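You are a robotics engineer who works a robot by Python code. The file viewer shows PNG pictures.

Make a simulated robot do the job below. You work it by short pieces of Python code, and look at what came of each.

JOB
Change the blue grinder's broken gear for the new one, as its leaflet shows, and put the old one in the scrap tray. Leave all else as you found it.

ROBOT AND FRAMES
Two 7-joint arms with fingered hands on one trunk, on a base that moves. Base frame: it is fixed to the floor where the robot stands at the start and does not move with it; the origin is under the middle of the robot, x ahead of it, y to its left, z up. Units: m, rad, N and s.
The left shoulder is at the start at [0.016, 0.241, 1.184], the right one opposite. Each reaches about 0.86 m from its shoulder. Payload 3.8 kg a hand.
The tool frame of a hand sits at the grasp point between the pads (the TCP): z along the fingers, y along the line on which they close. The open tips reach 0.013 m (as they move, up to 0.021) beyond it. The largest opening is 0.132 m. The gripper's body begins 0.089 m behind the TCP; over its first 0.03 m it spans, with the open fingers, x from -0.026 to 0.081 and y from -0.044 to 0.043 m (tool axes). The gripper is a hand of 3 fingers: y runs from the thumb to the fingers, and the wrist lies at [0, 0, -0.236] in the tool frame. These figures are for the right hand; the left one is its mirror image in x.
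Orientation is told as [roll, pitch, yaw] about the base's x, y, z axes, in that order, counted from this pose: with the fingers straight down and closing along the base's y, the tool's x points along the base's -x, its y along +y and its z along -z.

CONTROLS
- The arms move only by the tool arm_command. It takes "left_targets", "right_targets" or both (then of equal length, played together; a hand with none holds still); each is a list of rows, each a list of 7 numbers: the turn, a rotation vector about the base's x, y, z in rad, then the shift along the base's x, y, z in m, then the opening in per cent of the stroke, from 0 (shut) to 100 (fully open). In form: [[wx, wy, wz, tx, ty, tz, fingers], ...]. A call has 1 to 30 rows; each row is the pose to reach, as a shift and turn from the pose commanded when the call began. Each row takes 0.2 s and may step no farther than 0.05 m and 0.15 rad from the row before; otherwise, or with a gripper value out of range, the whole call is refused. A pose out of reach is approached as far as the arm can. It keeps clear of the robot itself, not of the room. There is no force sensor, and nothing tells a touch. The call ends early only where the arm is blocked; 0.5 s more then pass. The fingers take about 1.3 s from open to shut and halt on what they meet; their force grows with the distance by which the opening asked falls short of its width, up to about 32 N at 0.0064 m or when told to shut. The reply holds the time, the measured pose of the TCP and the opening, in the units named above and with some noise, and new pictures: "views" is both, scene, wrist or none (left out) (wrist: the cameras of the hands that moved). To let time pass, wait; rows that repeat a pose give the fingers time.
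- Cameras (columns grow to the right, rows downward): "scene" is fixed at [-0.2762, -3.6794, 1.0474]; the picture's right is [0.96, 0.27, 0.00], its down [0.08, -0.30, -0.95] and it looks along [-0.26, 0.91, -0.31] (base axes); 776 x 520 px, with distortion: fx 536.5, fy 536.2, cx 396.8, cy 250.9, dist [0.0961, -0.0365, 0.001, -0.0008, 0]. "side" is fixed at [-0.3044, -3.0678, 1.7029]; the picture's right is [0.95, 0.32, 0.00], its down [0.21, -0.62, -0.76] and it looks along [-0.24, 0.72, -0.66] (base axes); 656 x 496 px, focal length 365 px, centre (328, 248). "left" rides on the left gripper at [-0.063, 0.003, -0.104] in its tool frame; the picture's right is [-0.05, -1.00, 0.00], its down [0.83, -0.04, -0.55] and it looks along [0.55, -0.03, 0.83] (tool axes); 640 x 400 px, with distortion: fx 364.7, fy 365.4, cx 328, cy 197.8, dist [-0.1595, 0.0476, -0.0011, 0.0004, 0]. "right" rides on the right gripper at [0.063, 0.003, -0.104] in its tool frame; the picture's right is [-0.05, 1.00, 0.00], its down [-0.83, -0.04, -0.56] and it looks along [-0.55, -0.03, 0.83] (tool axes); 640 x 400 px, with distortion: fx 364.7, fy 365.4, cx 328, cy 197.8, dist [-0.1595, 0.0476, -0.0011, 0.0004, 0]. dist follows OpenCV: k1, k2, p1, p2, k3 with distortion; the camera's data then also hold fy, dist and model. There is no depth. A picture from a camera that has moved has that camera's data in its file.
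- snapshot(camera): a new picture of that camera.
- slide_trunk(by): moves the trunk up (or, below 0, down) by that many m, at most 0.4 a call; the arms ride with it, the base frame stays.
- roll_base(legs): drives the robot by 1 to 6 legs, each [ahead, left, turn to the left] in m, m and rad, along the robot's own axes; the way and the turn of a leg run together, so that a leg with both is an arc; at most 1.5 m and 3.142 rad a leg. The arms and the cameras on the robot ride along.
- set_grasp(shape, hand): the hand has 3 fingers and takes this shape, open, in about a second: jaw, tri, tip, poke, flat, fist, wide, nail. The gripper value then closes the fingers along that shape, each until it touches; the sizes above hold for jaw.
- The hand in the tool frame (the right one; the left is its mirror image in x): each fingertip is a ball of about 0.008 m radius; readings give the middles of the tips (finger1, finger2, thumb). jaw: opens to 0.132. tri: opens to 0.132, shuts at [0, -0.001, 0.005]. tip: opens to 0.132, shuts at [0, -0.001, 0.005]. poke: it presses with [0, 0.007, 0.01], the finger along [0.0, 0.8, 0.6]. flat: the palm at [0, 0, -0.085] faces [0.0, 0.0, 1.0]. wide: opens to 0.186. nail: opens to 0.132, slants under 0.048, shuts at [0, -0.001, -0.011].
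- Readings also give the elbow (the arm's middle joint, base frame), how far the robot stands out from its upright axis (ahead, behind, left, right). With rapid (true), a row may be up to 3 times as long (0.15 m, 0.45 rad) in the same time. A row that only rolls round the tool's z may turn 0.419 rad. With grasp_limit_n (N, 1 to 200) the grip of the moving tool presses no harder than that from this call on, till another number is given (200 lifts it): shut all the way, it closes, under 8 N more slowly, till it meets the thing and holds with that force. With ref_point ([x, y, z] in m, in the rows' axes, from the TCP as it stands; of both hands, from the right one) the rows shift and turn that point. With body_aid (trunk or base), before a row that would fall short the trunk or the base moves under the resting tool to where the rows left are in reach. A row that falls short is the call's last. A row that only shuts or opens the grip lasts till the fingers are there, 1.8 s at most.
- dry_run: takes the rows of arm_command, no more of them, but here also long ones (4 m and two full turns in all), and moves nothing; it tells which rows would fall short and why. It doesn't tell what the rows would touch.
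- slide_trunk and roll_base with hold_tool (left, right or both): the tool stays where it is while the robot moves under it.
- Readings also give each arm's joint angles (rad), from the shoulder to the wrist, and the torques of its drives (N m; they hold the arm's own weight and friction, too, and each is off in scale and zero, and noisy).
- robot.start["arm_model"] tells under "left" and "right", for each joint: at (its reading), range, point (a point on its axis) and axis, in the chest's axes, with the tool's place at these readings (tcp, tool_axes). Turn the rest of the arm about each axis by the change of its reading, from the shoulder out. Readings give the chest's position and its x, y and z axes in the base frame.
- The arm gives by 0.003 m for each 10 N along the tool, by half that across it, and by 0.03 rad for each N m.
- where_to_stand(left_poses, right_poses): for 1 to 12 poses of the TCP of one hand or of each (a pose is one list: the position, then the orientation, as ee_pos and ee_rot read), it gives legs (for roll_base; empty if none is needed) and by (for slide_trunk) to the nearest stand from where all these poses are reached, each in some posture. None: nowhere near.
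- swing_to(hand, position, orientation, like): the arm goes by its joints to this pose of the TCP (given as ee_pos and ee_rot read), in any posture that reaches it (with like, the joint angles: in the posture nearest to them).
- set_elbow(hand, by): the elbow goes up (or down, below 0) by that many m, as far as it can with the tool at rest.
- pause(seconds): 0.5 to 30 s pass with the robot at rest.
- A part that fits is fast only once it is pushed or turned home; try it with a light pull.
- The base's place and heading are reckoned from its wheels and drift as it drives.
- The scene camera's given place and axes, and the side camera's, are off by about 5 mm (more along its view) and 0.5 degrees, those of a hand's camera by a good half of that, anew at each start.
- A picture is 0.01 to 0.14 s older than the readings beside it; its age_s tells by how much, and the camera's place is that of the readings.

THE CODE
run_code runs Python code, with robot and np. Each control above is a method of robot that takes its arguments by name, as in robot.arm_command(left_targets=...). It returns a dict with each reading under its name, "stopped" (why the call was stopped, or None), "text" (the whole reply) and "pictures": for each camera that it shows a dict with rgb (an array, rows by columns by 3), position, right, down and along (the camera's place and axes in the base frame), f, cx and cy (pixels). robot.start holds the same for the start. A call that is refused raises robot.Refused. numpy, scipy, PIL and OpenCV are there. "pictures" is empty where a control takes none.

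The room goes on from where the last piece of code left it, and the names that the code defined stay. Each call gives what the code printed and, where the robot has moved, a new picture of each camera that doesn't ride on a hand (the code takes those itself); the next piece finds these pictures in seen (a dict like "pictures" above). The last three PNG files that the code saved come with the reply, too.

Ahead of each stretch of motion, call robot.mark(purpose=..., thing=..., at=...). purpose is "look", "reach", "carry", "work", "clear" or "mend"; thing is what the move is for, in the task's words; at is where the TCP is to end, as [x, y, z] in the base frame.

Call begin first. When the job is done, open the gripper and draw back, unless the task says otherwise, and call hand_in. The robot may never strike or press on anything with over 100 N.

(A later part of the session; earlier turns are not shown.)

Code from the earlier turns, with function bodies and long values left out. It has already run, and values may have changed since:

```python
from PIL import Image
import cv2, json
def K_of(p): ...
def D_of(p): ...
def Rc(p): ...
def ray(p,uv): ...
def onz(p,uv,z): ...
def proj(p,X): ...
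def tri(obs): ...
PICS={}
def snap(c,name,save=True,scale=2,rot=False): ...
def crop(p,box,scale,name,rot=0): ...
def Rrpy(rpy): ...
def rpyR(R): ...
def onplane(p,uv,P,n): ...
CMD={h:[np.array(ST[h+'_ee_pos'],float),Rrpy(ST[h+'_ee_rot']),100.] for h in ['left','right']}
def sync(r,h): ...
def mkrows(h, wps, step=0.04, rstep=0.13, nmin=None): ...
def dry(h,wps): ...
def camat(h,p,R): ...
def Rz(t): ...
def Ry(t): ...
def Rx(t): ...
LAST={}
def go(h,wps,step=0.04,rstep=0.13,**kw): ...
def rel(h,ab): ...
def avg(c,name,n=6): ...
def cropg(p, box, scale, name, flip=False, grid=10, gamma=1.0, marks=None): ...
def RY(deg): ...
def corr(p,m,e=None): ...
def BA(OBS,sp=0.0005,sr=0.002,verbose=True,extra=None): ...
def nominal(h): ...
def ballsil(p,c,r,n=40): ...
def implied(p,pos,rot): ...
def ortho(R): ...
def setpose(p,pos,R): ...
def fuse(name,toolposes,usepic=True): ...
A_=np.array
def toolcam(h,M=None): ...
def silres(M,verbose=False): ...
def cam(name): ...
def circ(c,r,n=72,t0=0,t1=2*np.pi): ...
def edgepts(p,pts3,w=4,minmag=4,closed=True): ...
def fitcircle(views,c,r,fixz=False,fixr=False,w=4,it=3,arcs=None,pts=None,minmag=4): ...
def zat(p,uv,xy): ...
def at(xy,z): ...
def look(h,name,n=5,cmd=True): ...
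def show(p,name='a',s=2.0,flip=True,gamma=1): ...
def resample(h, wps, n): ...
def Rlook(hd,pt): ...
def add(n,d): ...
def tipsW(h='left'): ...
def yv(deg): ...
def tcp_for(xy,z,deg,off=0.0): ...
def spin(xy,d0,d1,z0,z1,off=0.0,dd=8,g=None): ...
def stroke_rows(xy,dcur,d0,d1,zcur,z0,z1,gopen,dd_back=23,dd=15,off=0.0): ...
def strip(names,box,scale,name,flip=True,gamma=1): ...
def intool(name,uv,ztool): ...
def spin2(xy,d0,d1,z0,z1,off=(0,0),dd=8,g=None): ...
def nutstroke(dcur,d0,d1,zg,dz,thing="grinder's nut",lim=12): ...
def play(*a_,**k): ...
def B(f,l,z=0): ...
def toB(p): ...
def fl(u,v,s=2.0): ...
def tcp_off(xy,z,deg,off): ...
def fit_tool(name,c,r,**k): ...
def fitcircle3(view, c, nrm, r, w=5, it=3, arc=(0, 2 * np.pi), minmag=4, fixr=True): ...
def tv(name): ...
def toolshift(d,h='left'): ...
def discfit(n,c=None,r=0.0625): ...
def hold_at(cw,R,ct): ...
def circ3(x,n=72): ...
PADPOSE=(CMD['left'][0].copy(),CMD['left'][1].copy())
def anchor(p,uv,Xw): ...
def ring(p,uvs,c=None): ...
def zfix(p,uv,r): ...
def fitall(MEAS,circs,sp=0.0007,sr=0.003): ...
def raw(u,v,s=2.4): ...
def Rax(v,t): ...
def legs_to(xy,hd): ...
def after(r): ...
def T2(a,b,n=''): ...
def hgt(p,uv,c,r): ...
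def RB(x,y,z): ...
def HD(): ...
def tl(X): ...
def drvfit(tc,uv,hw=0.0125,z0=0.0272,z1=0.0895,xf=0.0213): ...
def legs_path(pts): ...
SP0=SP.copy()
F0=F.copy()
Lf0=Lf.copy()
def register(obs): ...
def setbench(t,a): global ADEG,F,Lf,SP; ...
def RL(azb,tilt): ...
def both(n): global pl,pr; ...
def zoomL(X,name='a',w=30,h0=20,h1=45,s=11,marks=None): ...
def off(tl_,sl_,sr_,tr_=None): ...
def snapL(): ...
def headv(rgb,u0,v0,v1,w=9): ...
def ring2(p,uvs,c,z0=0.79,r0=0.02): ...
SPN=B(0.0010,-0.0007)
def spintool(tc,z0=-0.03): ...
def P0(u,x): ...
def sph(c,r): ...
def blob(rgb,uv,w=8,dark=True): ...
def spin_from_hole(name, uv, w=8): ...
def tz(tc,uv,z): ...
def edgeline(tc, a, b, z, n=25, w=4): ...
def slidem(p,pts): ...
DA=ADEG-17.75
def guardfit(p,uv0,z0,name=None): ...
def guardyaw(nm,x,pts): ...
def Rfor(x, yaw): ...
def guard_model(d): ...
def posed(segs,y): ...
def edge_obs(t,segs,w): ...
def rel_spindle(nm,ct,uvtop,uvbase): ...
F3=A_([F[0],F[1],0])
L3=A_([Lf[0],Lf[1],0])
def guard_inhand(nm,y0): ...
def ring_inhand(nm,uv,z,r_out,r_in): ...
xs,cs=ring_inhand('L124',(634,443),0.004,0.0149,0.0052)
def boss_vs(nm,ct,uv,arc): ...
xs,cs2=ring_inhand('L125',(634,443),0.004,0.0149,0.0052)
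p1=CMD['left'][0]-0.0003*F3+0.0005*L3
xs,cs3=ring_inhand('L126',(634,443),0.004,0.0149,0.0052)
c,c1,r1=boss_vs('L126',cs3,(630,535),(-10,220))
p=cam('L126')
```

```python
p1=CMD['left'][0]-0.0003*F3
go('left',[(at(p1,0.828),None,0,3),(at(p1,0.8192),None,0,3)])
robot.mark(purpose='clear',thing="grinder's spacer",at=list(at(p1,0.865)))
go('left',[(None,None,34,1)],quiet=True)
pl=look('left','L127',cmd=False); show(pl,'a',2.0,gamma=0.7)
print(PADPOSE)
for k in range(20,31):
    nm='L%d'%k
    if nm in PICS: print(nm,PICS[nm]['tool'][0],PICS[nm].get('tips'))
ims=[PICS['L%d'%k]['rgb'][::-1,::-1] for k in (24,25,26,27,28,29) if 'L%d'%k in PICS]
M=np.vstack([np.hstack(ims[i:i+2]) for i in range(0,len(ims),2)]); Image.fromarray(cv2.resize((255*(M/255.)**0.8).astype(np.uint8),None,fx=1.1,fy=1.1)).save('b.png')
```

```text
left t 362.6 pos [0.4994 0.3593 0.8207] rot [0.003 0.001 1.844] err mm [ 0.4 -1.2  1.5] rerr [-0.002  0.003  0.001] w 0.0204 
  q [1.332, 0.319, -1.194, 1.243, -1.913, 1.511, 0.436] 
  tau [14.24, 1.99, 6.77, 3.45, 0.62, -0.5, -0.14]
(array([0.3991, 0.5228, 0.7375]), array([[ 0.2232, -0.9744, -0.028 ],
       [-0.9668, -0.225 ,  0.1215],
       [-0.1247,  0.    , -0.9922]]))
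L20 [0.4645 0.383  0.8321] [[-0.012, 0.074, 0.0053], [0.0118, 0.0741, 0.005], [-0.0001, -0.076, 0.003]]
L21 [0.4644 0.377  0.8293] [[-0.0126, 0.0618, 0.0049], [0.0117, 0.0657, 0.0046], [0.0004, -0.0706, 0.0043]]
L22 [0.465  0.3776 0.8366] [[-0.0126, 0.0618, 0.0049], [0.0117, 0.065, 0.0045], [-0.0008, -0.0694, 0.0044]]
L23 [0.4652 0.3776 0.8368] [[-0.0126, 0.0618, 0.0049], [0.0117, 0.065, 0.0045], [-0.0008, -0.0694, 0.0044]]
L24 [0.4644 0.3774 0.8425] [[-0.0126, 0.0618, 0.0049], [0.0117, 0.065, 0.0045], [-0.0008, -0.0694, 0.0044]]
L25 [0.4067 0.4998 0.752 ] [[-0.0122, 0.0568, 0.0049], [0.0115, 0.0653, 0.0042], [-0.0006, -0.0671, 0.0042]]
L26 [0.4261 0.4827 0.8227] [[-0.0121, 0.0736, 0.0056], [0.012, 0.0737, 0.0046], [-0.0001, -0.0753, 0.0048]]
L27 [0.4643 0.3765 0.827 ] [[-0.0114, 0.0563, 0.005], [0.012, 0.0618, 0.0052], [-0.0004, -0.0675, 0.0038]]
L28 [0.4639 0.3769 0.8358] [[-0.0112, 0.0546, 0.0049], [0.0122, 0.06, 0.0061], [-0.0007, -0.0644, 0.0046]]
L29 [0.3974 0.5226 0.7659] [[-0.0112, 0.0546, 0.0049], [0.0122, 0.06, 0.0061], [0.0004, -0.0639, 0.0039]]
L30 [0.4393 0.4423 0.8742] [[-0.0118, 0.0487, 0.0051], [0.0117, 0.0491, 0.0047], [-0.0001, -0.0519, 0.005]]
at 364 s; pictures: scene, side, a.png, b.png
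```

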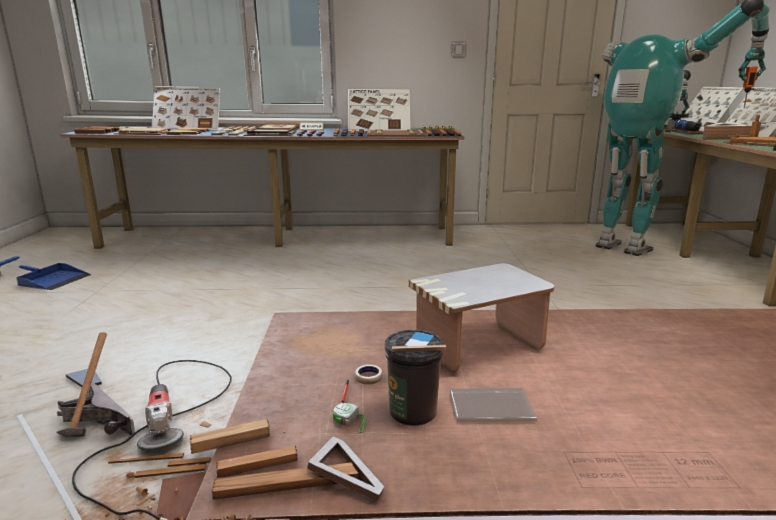

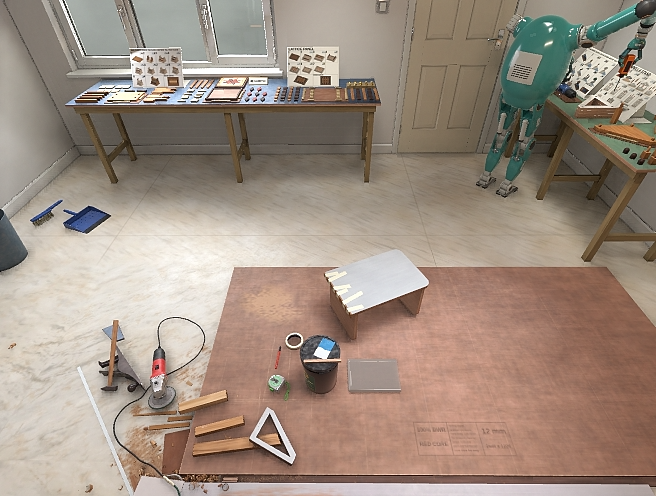

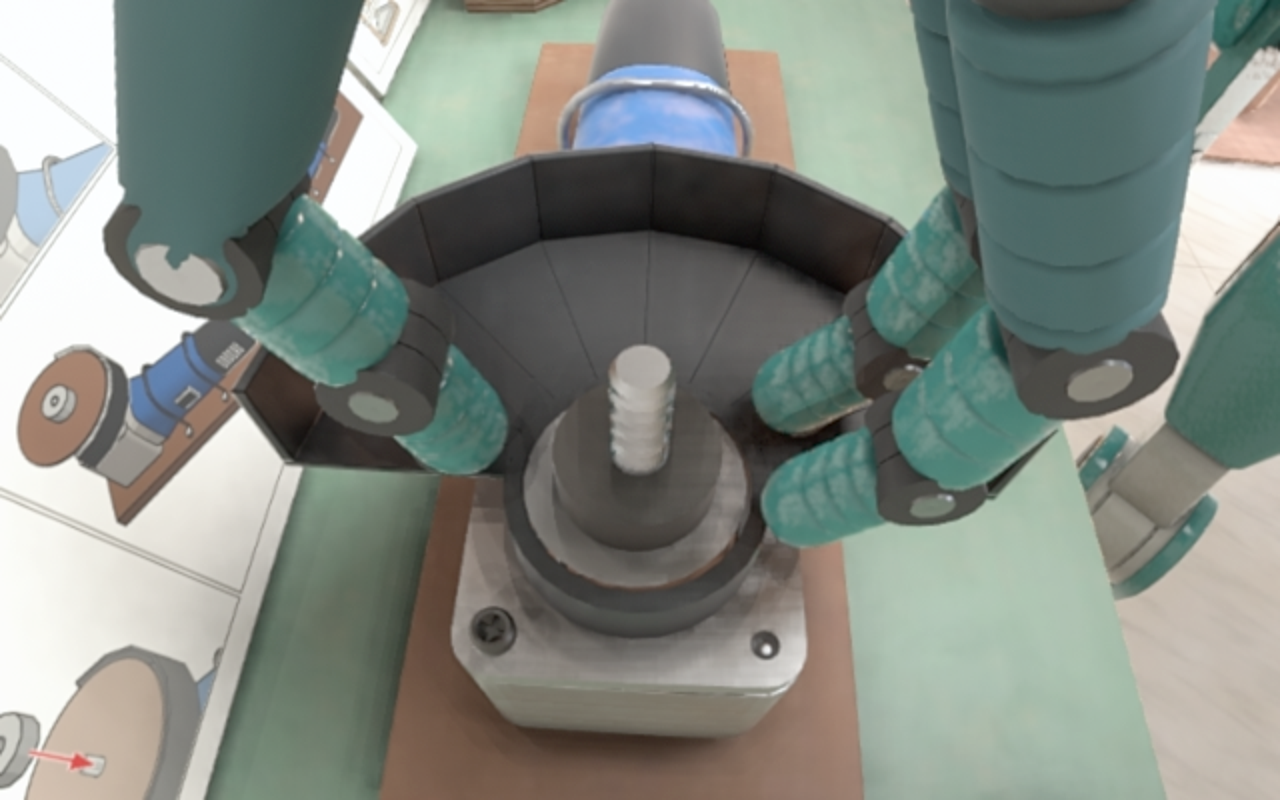

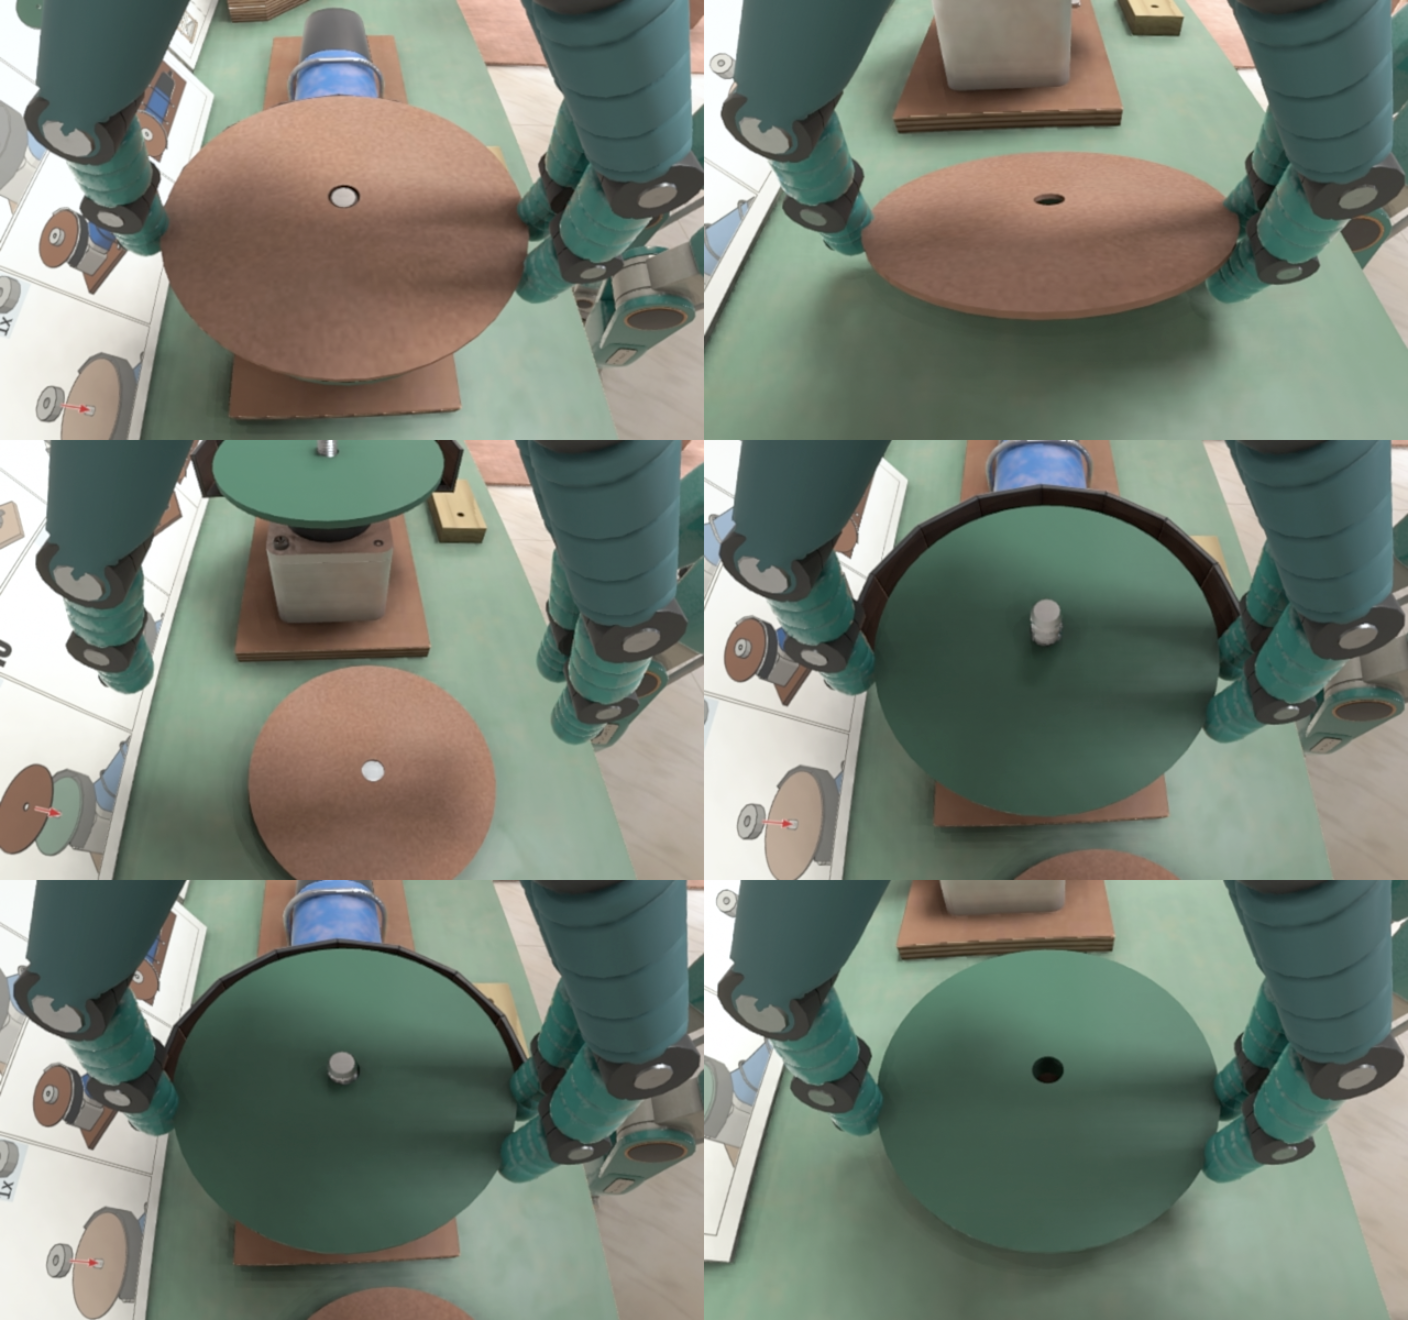

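```python
p=cam('L127'); c,r,e,_=fitcircle([p],onz(p,fl(640,456),0.8146),0.0149,fixr=True,w=3); print('spacer top',toB(c))
RPAD=RY(103+DA)@Ry(-0.15); CTP=A_([0.0145,-0.0018,-0.0023])
Pp=hold_at(B(-0.020,0.1563,0.745),RPAD,CTP); print(toB(Pp))
p1=CMD['left'][0].copy()
wps=[(at(p1,0.84),None,36,1),(at(p1,0.862),None,40,1),(B(-0.008,0.08,0.862),RPAD,80,3),(Pp+[0,0,0.075],RPAD,100,2),(Pp+[0,0,0.04],RPAD,100,2)]
r=dry('left',wps)
```

```text
spacer top [0.0015 0.0003 0.8178]
[-0.0206  0.1711  0.7449]
every row is in reach
left fingertips at the last pose, as now bent (base frame): [[0.397, 0.527, 0.782], [0.402, 0.503, 0.779], [0.46, 0.526, 0.782]]
at 364 s; pictures: scene, side
```

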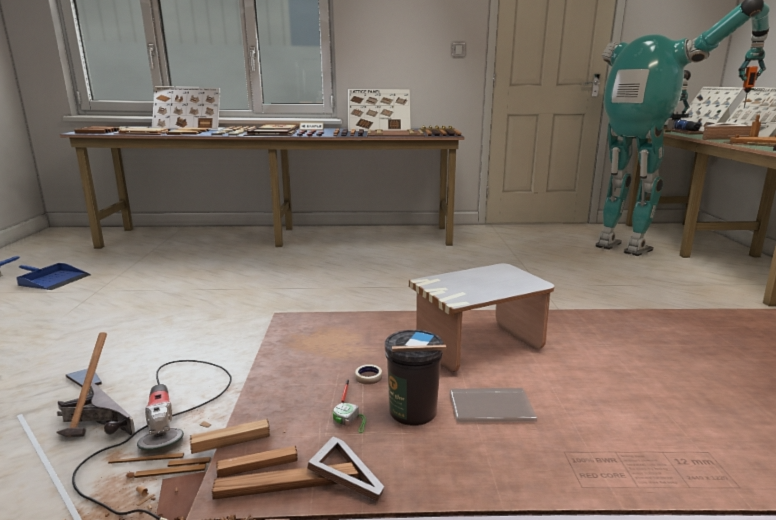

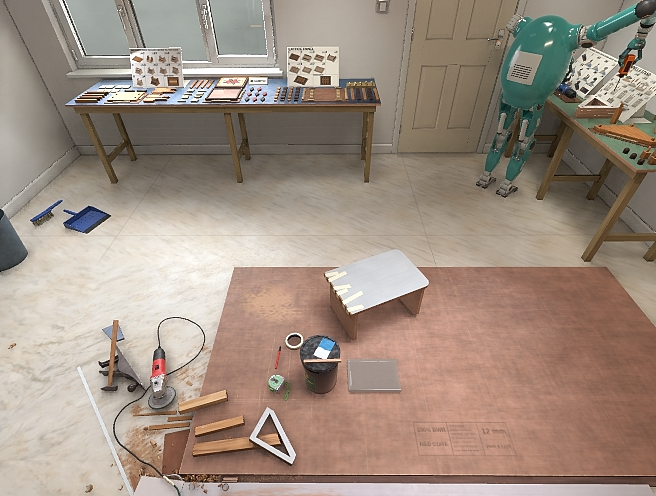

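```python
for nm,f,uv in(('L127','a',(637,490)),('L33','b',(637,490))):
    p=cam(nm)
    c1,r1,e1,E=fitcircle([p],onz(p,fl(*uv),0.804),0.021,fixz=True,w=5,arcs=[(np.radians(20),np.radians(195))]); print(nm,c1,r1)
    cropg(p,(260,70,390,240),6,f,flip=True,gamma=0.55,marks=[proj(p,circ(c1,r1,72)),proj(p,circ(at(c1,0.8155),0.0149,48)),proj(p,circ(at(c1,0.804),0.0149,48)),proj(p,circ(at(c1,0.8397),0.0041,24))])
```

```text
L127 [0.4975 0.3607 0.804 ] 0.021035147613033628
L33 [0.4675 0.3682 0.804 ] 0.02077775372652178
at 364 s; pictures: a.png, b.png
```

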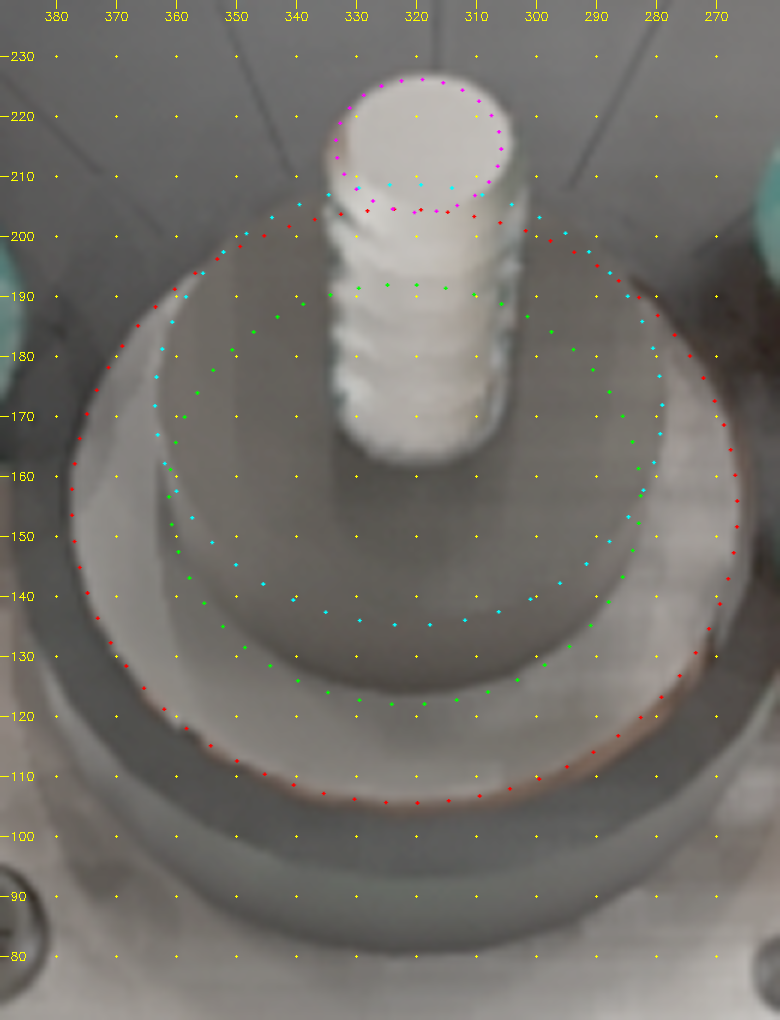

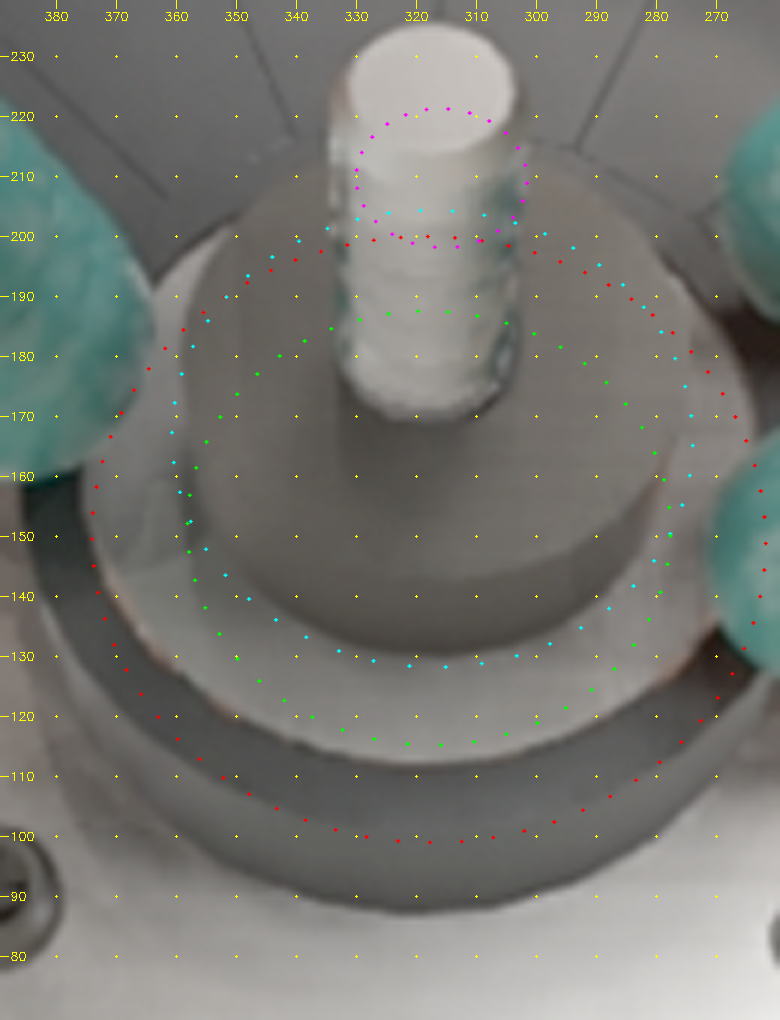

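```python
robot.mark(purpose='reach',thing="grinder's backing pad",at=list(Pp))
go('left',wps)
print('elbow',toB(A_(LAST['left_elbow'])))
pl=look('left','L128'); show(pl,'a',2.0,gamma=0.8)
```

```text
left t 366.3 pos [0.4293 0.5197 0.7836] rot [ 0.002 -0.146  1.762] err mm [-0.3 -1.6 -1.3] rerr [-0.004  0.001  0.002] w 0.1323 
  q [1.293, 0.48, -1.237, 1.042, -1.981, 1.37, 0.044] 
  tau [16.19, 6.1, 6.57, 1.7, -0.18, -0.05, -0.15]
elbow [-0.3135  0.136   1.0886]
at 366 s; pictures: scene, side, a.png
```

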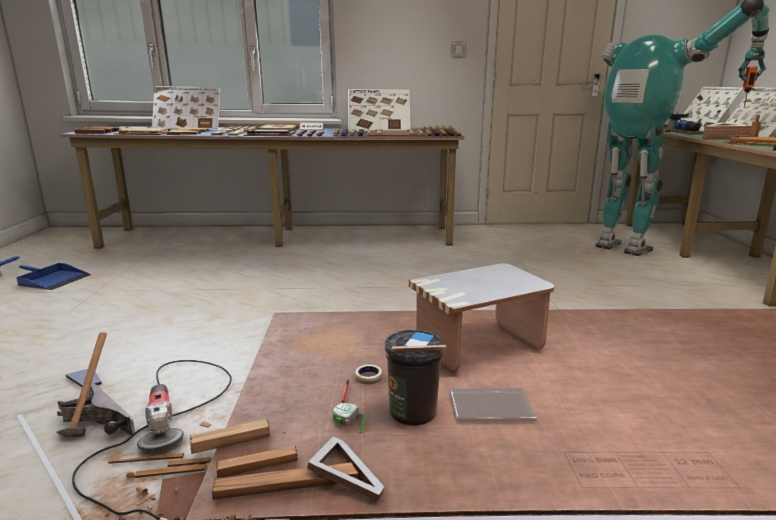

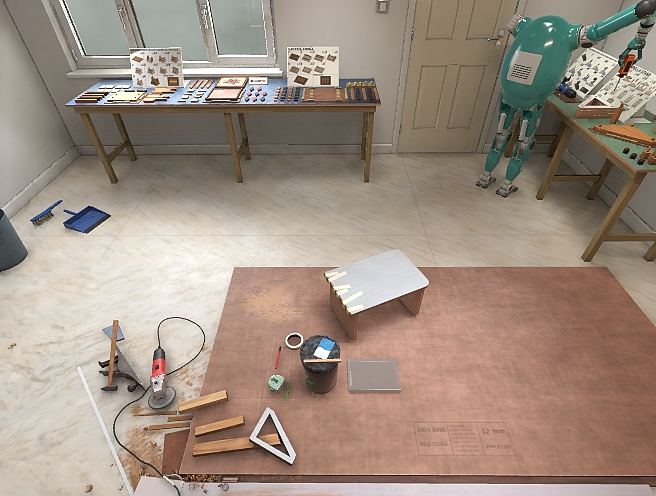

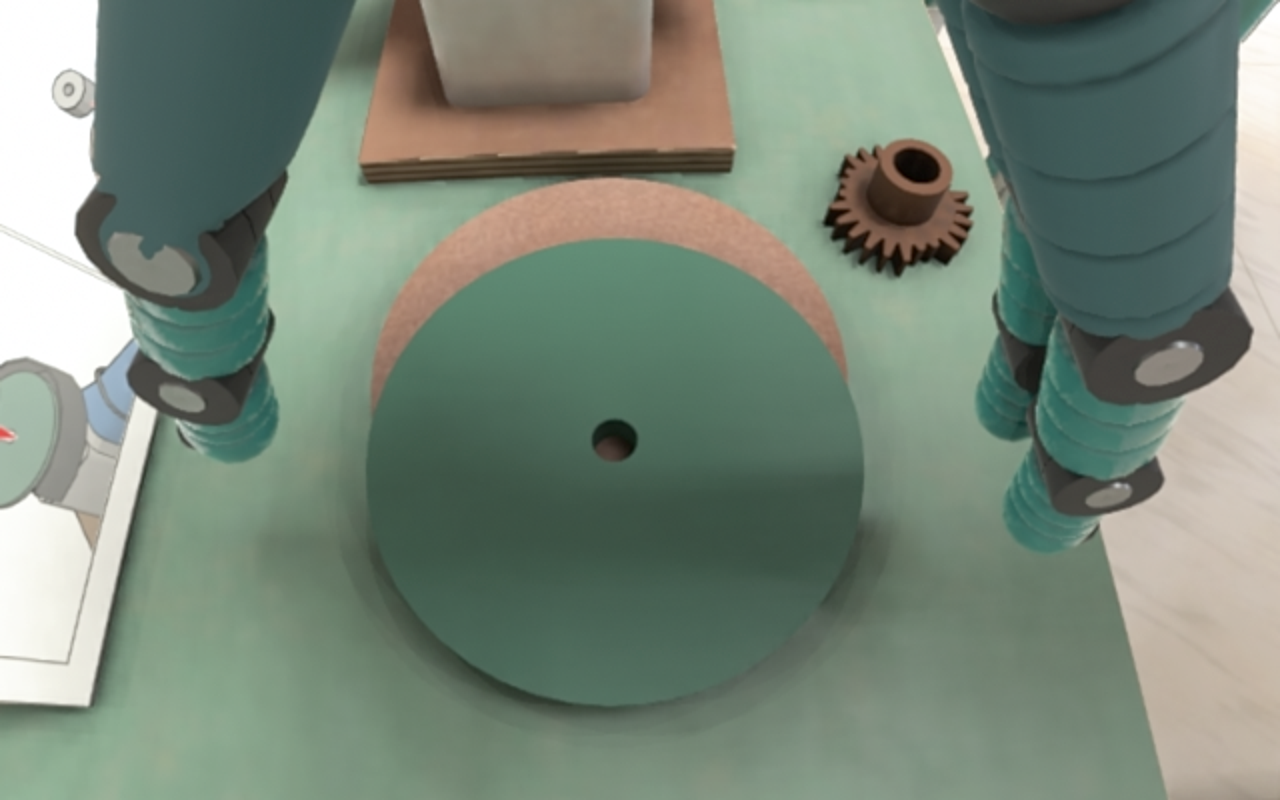

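```python
p=cam('L128'); x,res=fitcircle3(p,onz(p,fl(614,440),0.745),A_([0,0,1.]),0.0575,w=6); print(np.round(x,4),toB(x[:3]),res); XPAD=x.copy()
ch,rh,e,_=fitcircle([p],at(x,x[2]),0.0052,fixz=True,w=2); print('hole',toB(ch),rh)
xd,res=fitcircle3(p,B(-0.0183,0.1293,0.7346),A_([0,0,1.]),0.0625,w=5,arc=(np.radians(205),np.radians(365))); print('disc',np.round(xd,4),toB(xd[:3]),res)
cropg(p,(190,30,470,330),3.2,'a',flip=True,gamma=0.8,marks=[proj(p,circ3(x)),proj(p,circ3(xd)),proj(p,circ(ch,rh,16))],grid=20)
def pad_inhand(nm,c0,n0,r=0.0575,rh=0.0052,w=6):
    t=tv(nm); x,res=fitcircle3(t,c0,A_([n0[0],n0[1],1.]),r,w=w); print(nm,np.round(x,4),round(res,3)); return x
for nm in('L27','L28','L29'): pad_inhand(nm,CTP,(0.15,0))
print(PICS['L128']['tool'][0]-CMD['left'][0])
```

```text
[ 0.436   0.5087  0.7456  0.0005 -0.0011  0.0575] [-0.0179  0.1573  0.7456] 0.0509795543378877
hole [-0.0179  0.1573  0.7456] 0.005225692359598915
disc [ 0.4438  0.4832  0.7335 -0.0081  0.0127  0.0625] [-0.0171  0.1306  0.7335] 0.05227098514852535
L27 [ 0.0139 -0.0024 -0.0027  0.1552  0.0073  0.0575] 0.053
L28 [ 0.0145 -0.0018 -0.0023  0.1259  0.0047  0.0575] 0.087
L29 [ 0.0148 -0.0018 -0.002   0.1166  0.0053  0.0575] 0.054
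[-0.0001 -0.0012 -0.0003]
at 366 s; pictures: a.png
```

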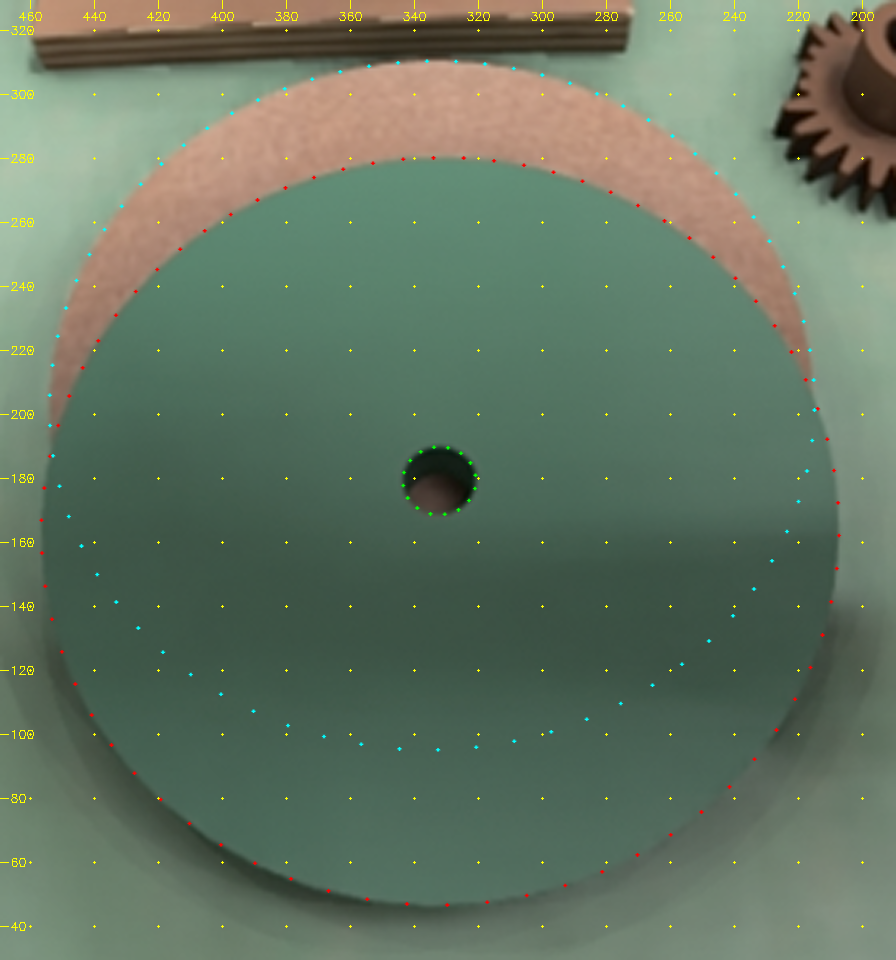

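```python
Pp=hold_at(XPAD[:3],RPAD,A_([0.0139,-0.0018,-0.0025]))+A_([0,0.0008,-0.0005]); print(toB(Pp))
go('left',[(Pp+[0,0,0.012],None,97,2),(Pp,None,95,2)])
go('left',[(None,None,0,1),(None,None,0,3)],grasp_limit_n=7)
print(LAST['left_fingertips'])
pl=look('left','L129',cmd=False); show(pl,'a',2.0,gamma=0.8)
xp=pad_inhand('L129',CTP,(0.15,0))
```

```text
[-0.0183  0.1723  0.7447]
left t 367.4 pos [0.4329 0.5229 0.745 ] rot [ 0.002 -0.146  1.762] err mm [ 1.4 -0.2  0.3] rerr [-0.004  0.001  0.002] w 0.1244 
  q [1.258, 0.408, -1.258, 0.909, -2.0, 1.29, -0.007] 
  tau [16.6, 4.97, 5.6, 0.98, -0.17, -0.07, -0.22]
left t 369.3 pos [0.4329 0.5229 0.7451] rot [ 0.002 -0.146  1.762] err mm [ 1.4 -0.2  0.4] rerr [-0.004  0.001  0.002] w 0.1022 
  q [1.258, 0.408, -1.258, 0.909, -2.0, 1.29, -0.005] 
  tau [16.28, 5.46, 5.65, 1.88, -0.09, 0.02, -0.2]
[[-0.0113, 0.0542, 0.0051], [0.0124, 0.0597, 0.0048], [0.0, -0.064, 0.0035]]
L129 [ 0.0156 -0.0019 -0.0018  0.1499  0.0028  0.0575] 0.046
at 369 s; pictures: scene, side, a.png
```

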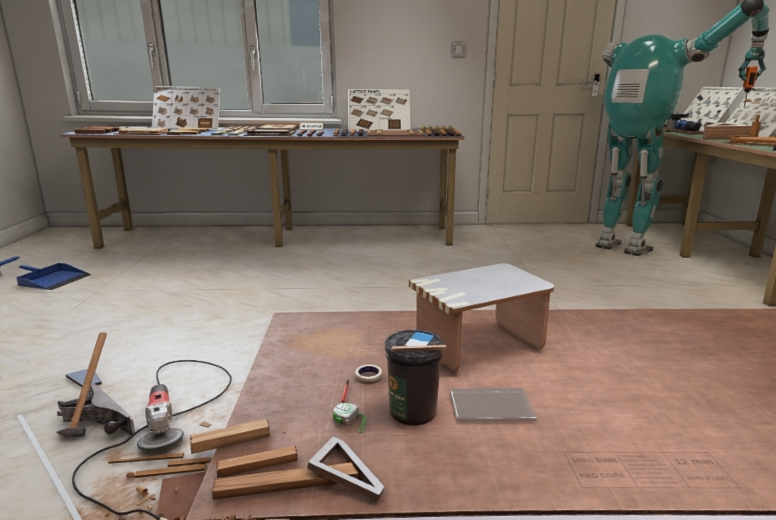

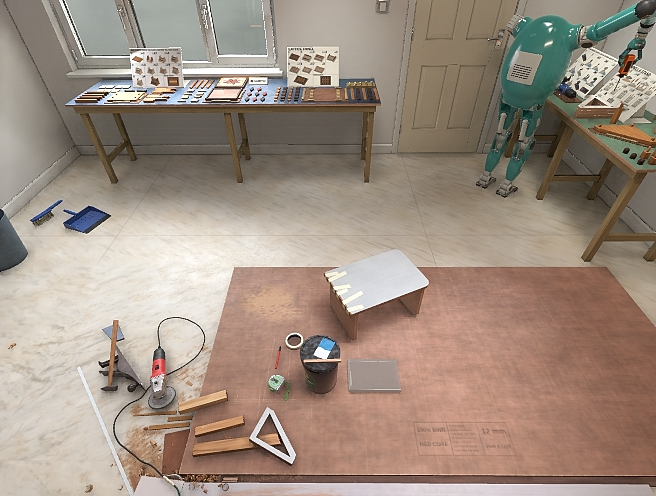

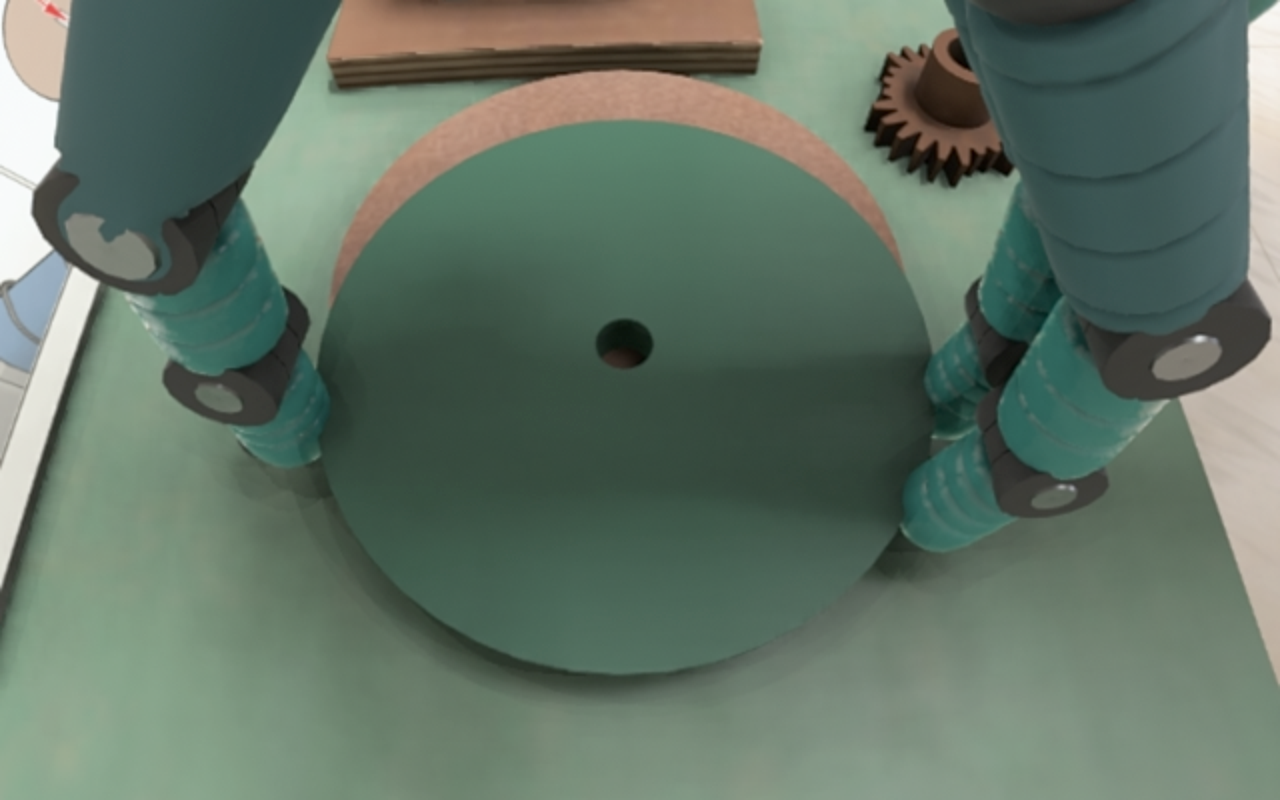

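```python
robot.mark(purpose='carry',thing="grinder's backing pad",at=list(hold_at(at(SPN,0.827),RPAD,xp[:3])))
p0=CMD['left'][0].copy()
go('left',[(p0+[0,0,0.008],None,0,1),(p0+[0,0,0.03],None,0,2)])
pl=look('left','L130',cmd=False); show(pl,'a',2.0,gamma=0.8)
xp=pad_inhand('L130',xp[:3],xp[3:5]); print(LAST['left_fingertips'])
```

```text
left t 370.3 pos [0.4332 0.522  0.7772] rot [ 0.    -0.148  1.762] err mm [ 1.7 -1.1  2.5] rerr [-0.002 -0.     0.002] w 0.1012 
  q [1.292, 0.456, -1.246, 0.997, -1.983, 1.347, 0.026] 
  tau [17.08, 5.31, 6.74, 1.3, -0.03, 0.07, -0.2]
L130 [ 0.0158 -0.002  -0.0012  0.1174 -0.0016  0.0575] 0.067
[[-0.0113, 0.0542, 0.0051], [0.0122, 0.0598, 0.0059], [0.0, -0.064, 0.0035]]
at 370 s; pictures: scene, side, a.png
```

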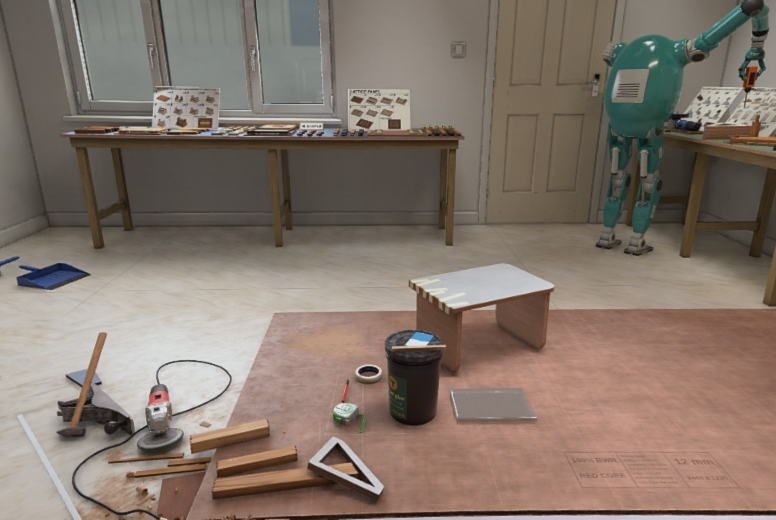

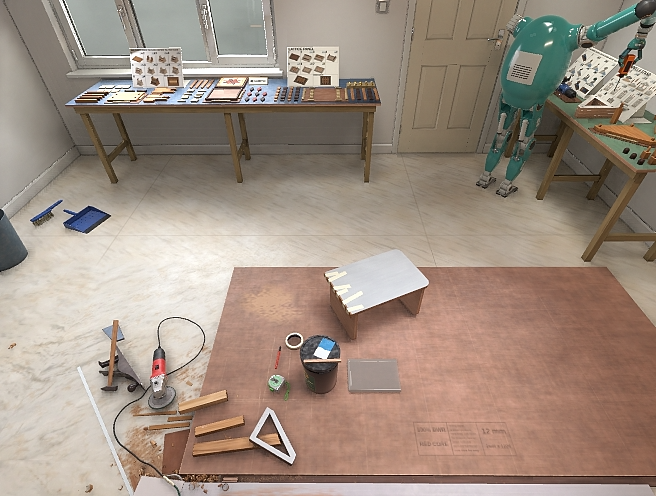

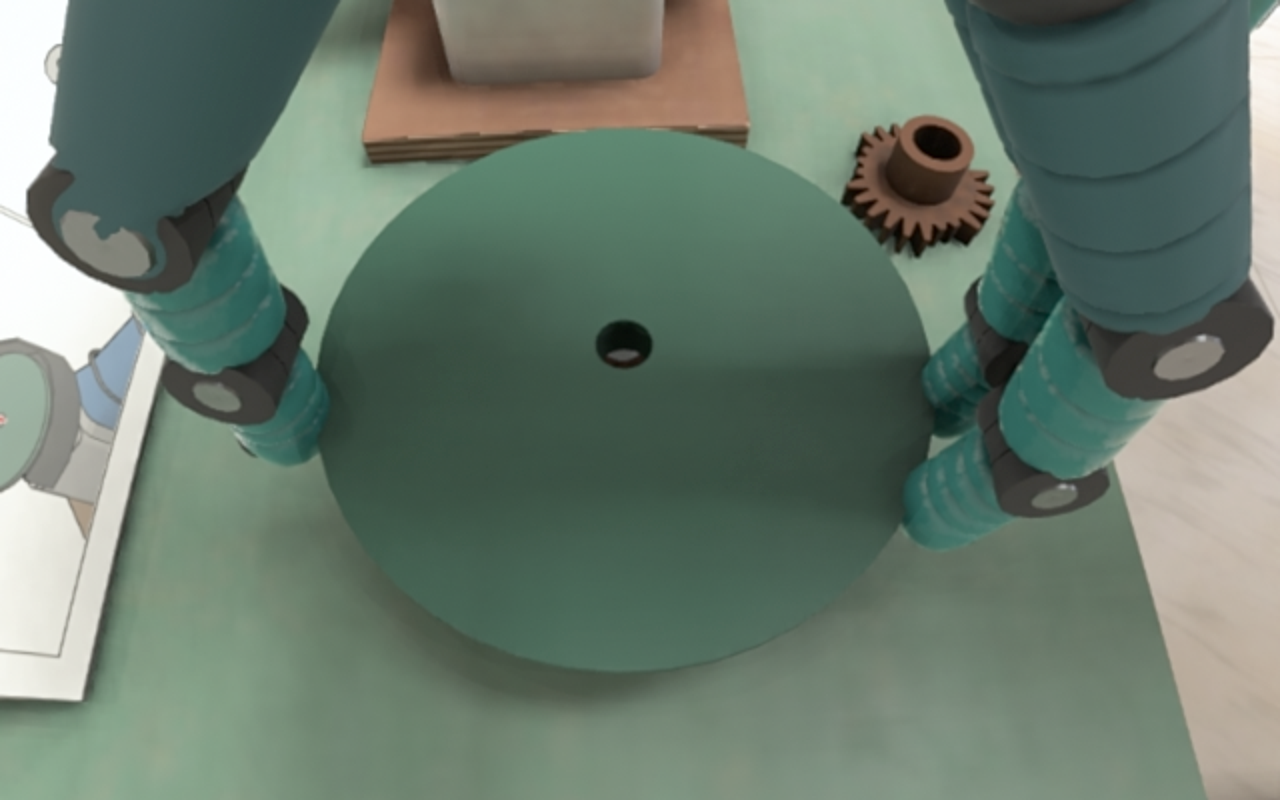

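```python
RP2=RY(103+DA)@Ry(-0.115); SPX=B(0.0018,-0.0008)
Ph=hold_at(at(SPX,0.857),RP2,xp[:3])+A_([-0.0005,0.0005,-0.0005]); p0=CMD['left'][0].copy()
go('left',[(p0+[0,0,0.04]-0.004*L3,RP2,0,2),(at(p0-0.03*L3,0.858),RP2,0,2),(at(Ph+0.03*L3,0.866),RP2,0,4),(Ph,RP2,0,3)])
pl=look('left','L131'); show(pl,'a',2.0,gamma=0.8)
xp=pad_inhand('L131',xp[:3],xp[3:5]); print(LAST['left_fingertips'])
```

```text
left t 372.7 pos [0.4935 0.3766 0.8584] rot [ 0.    -0.112  1.762] err mm [ 1.5 -0.8  1.3] rerr [-0.003 -0.001  0.002] w 0.1013 
  q [1.4, 0.363, -1.208, 1.339, -1.943, 1.588, 0.424] 
  tau [15.52, 4.21, 8.25, 1.95, -0.17, 0.07, -0.15]
L131 [ 0.0158 -0.0021 -0.001   0.111   0.0007  0.0575] 0.074
[[-0.0113, 0.0542, 0.0051], [0.0122, 0.0598, 0.0059], [0.0, -0.064, 0.0035]]
at 373 s; pictures: scene, side, a.png
```

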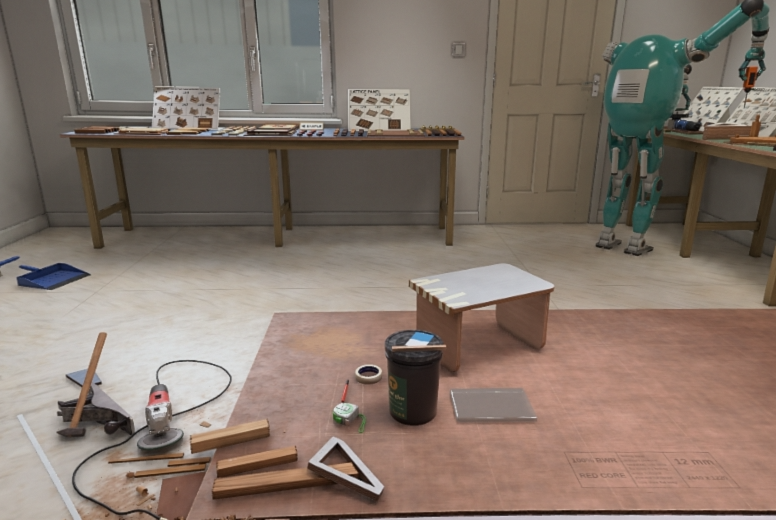

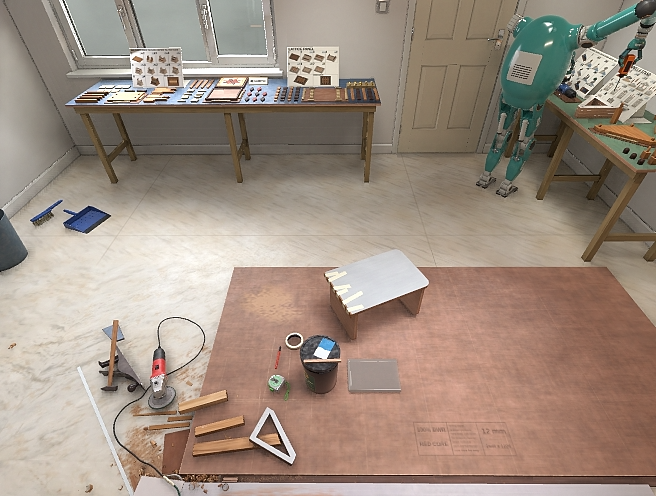

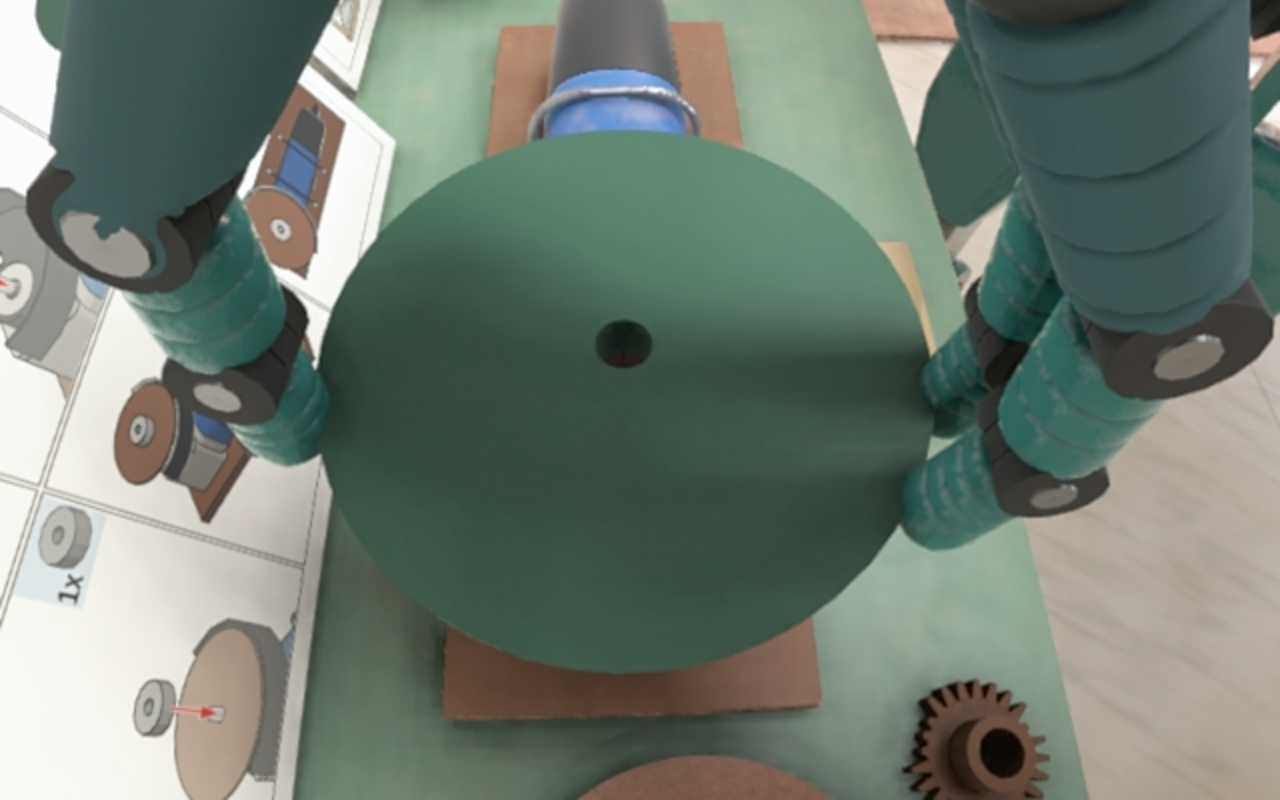

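```python
show(PICS['L28'],'a',2.0,gamma=0.8)
print(SP0,F0,Lf0)
```

```text
[0.4698 0.3632 0.    ] [0.9524 0.3049 0.    ] [-0.3049  0.9524  0.    ]
at 373 s; pictures: a.png
```

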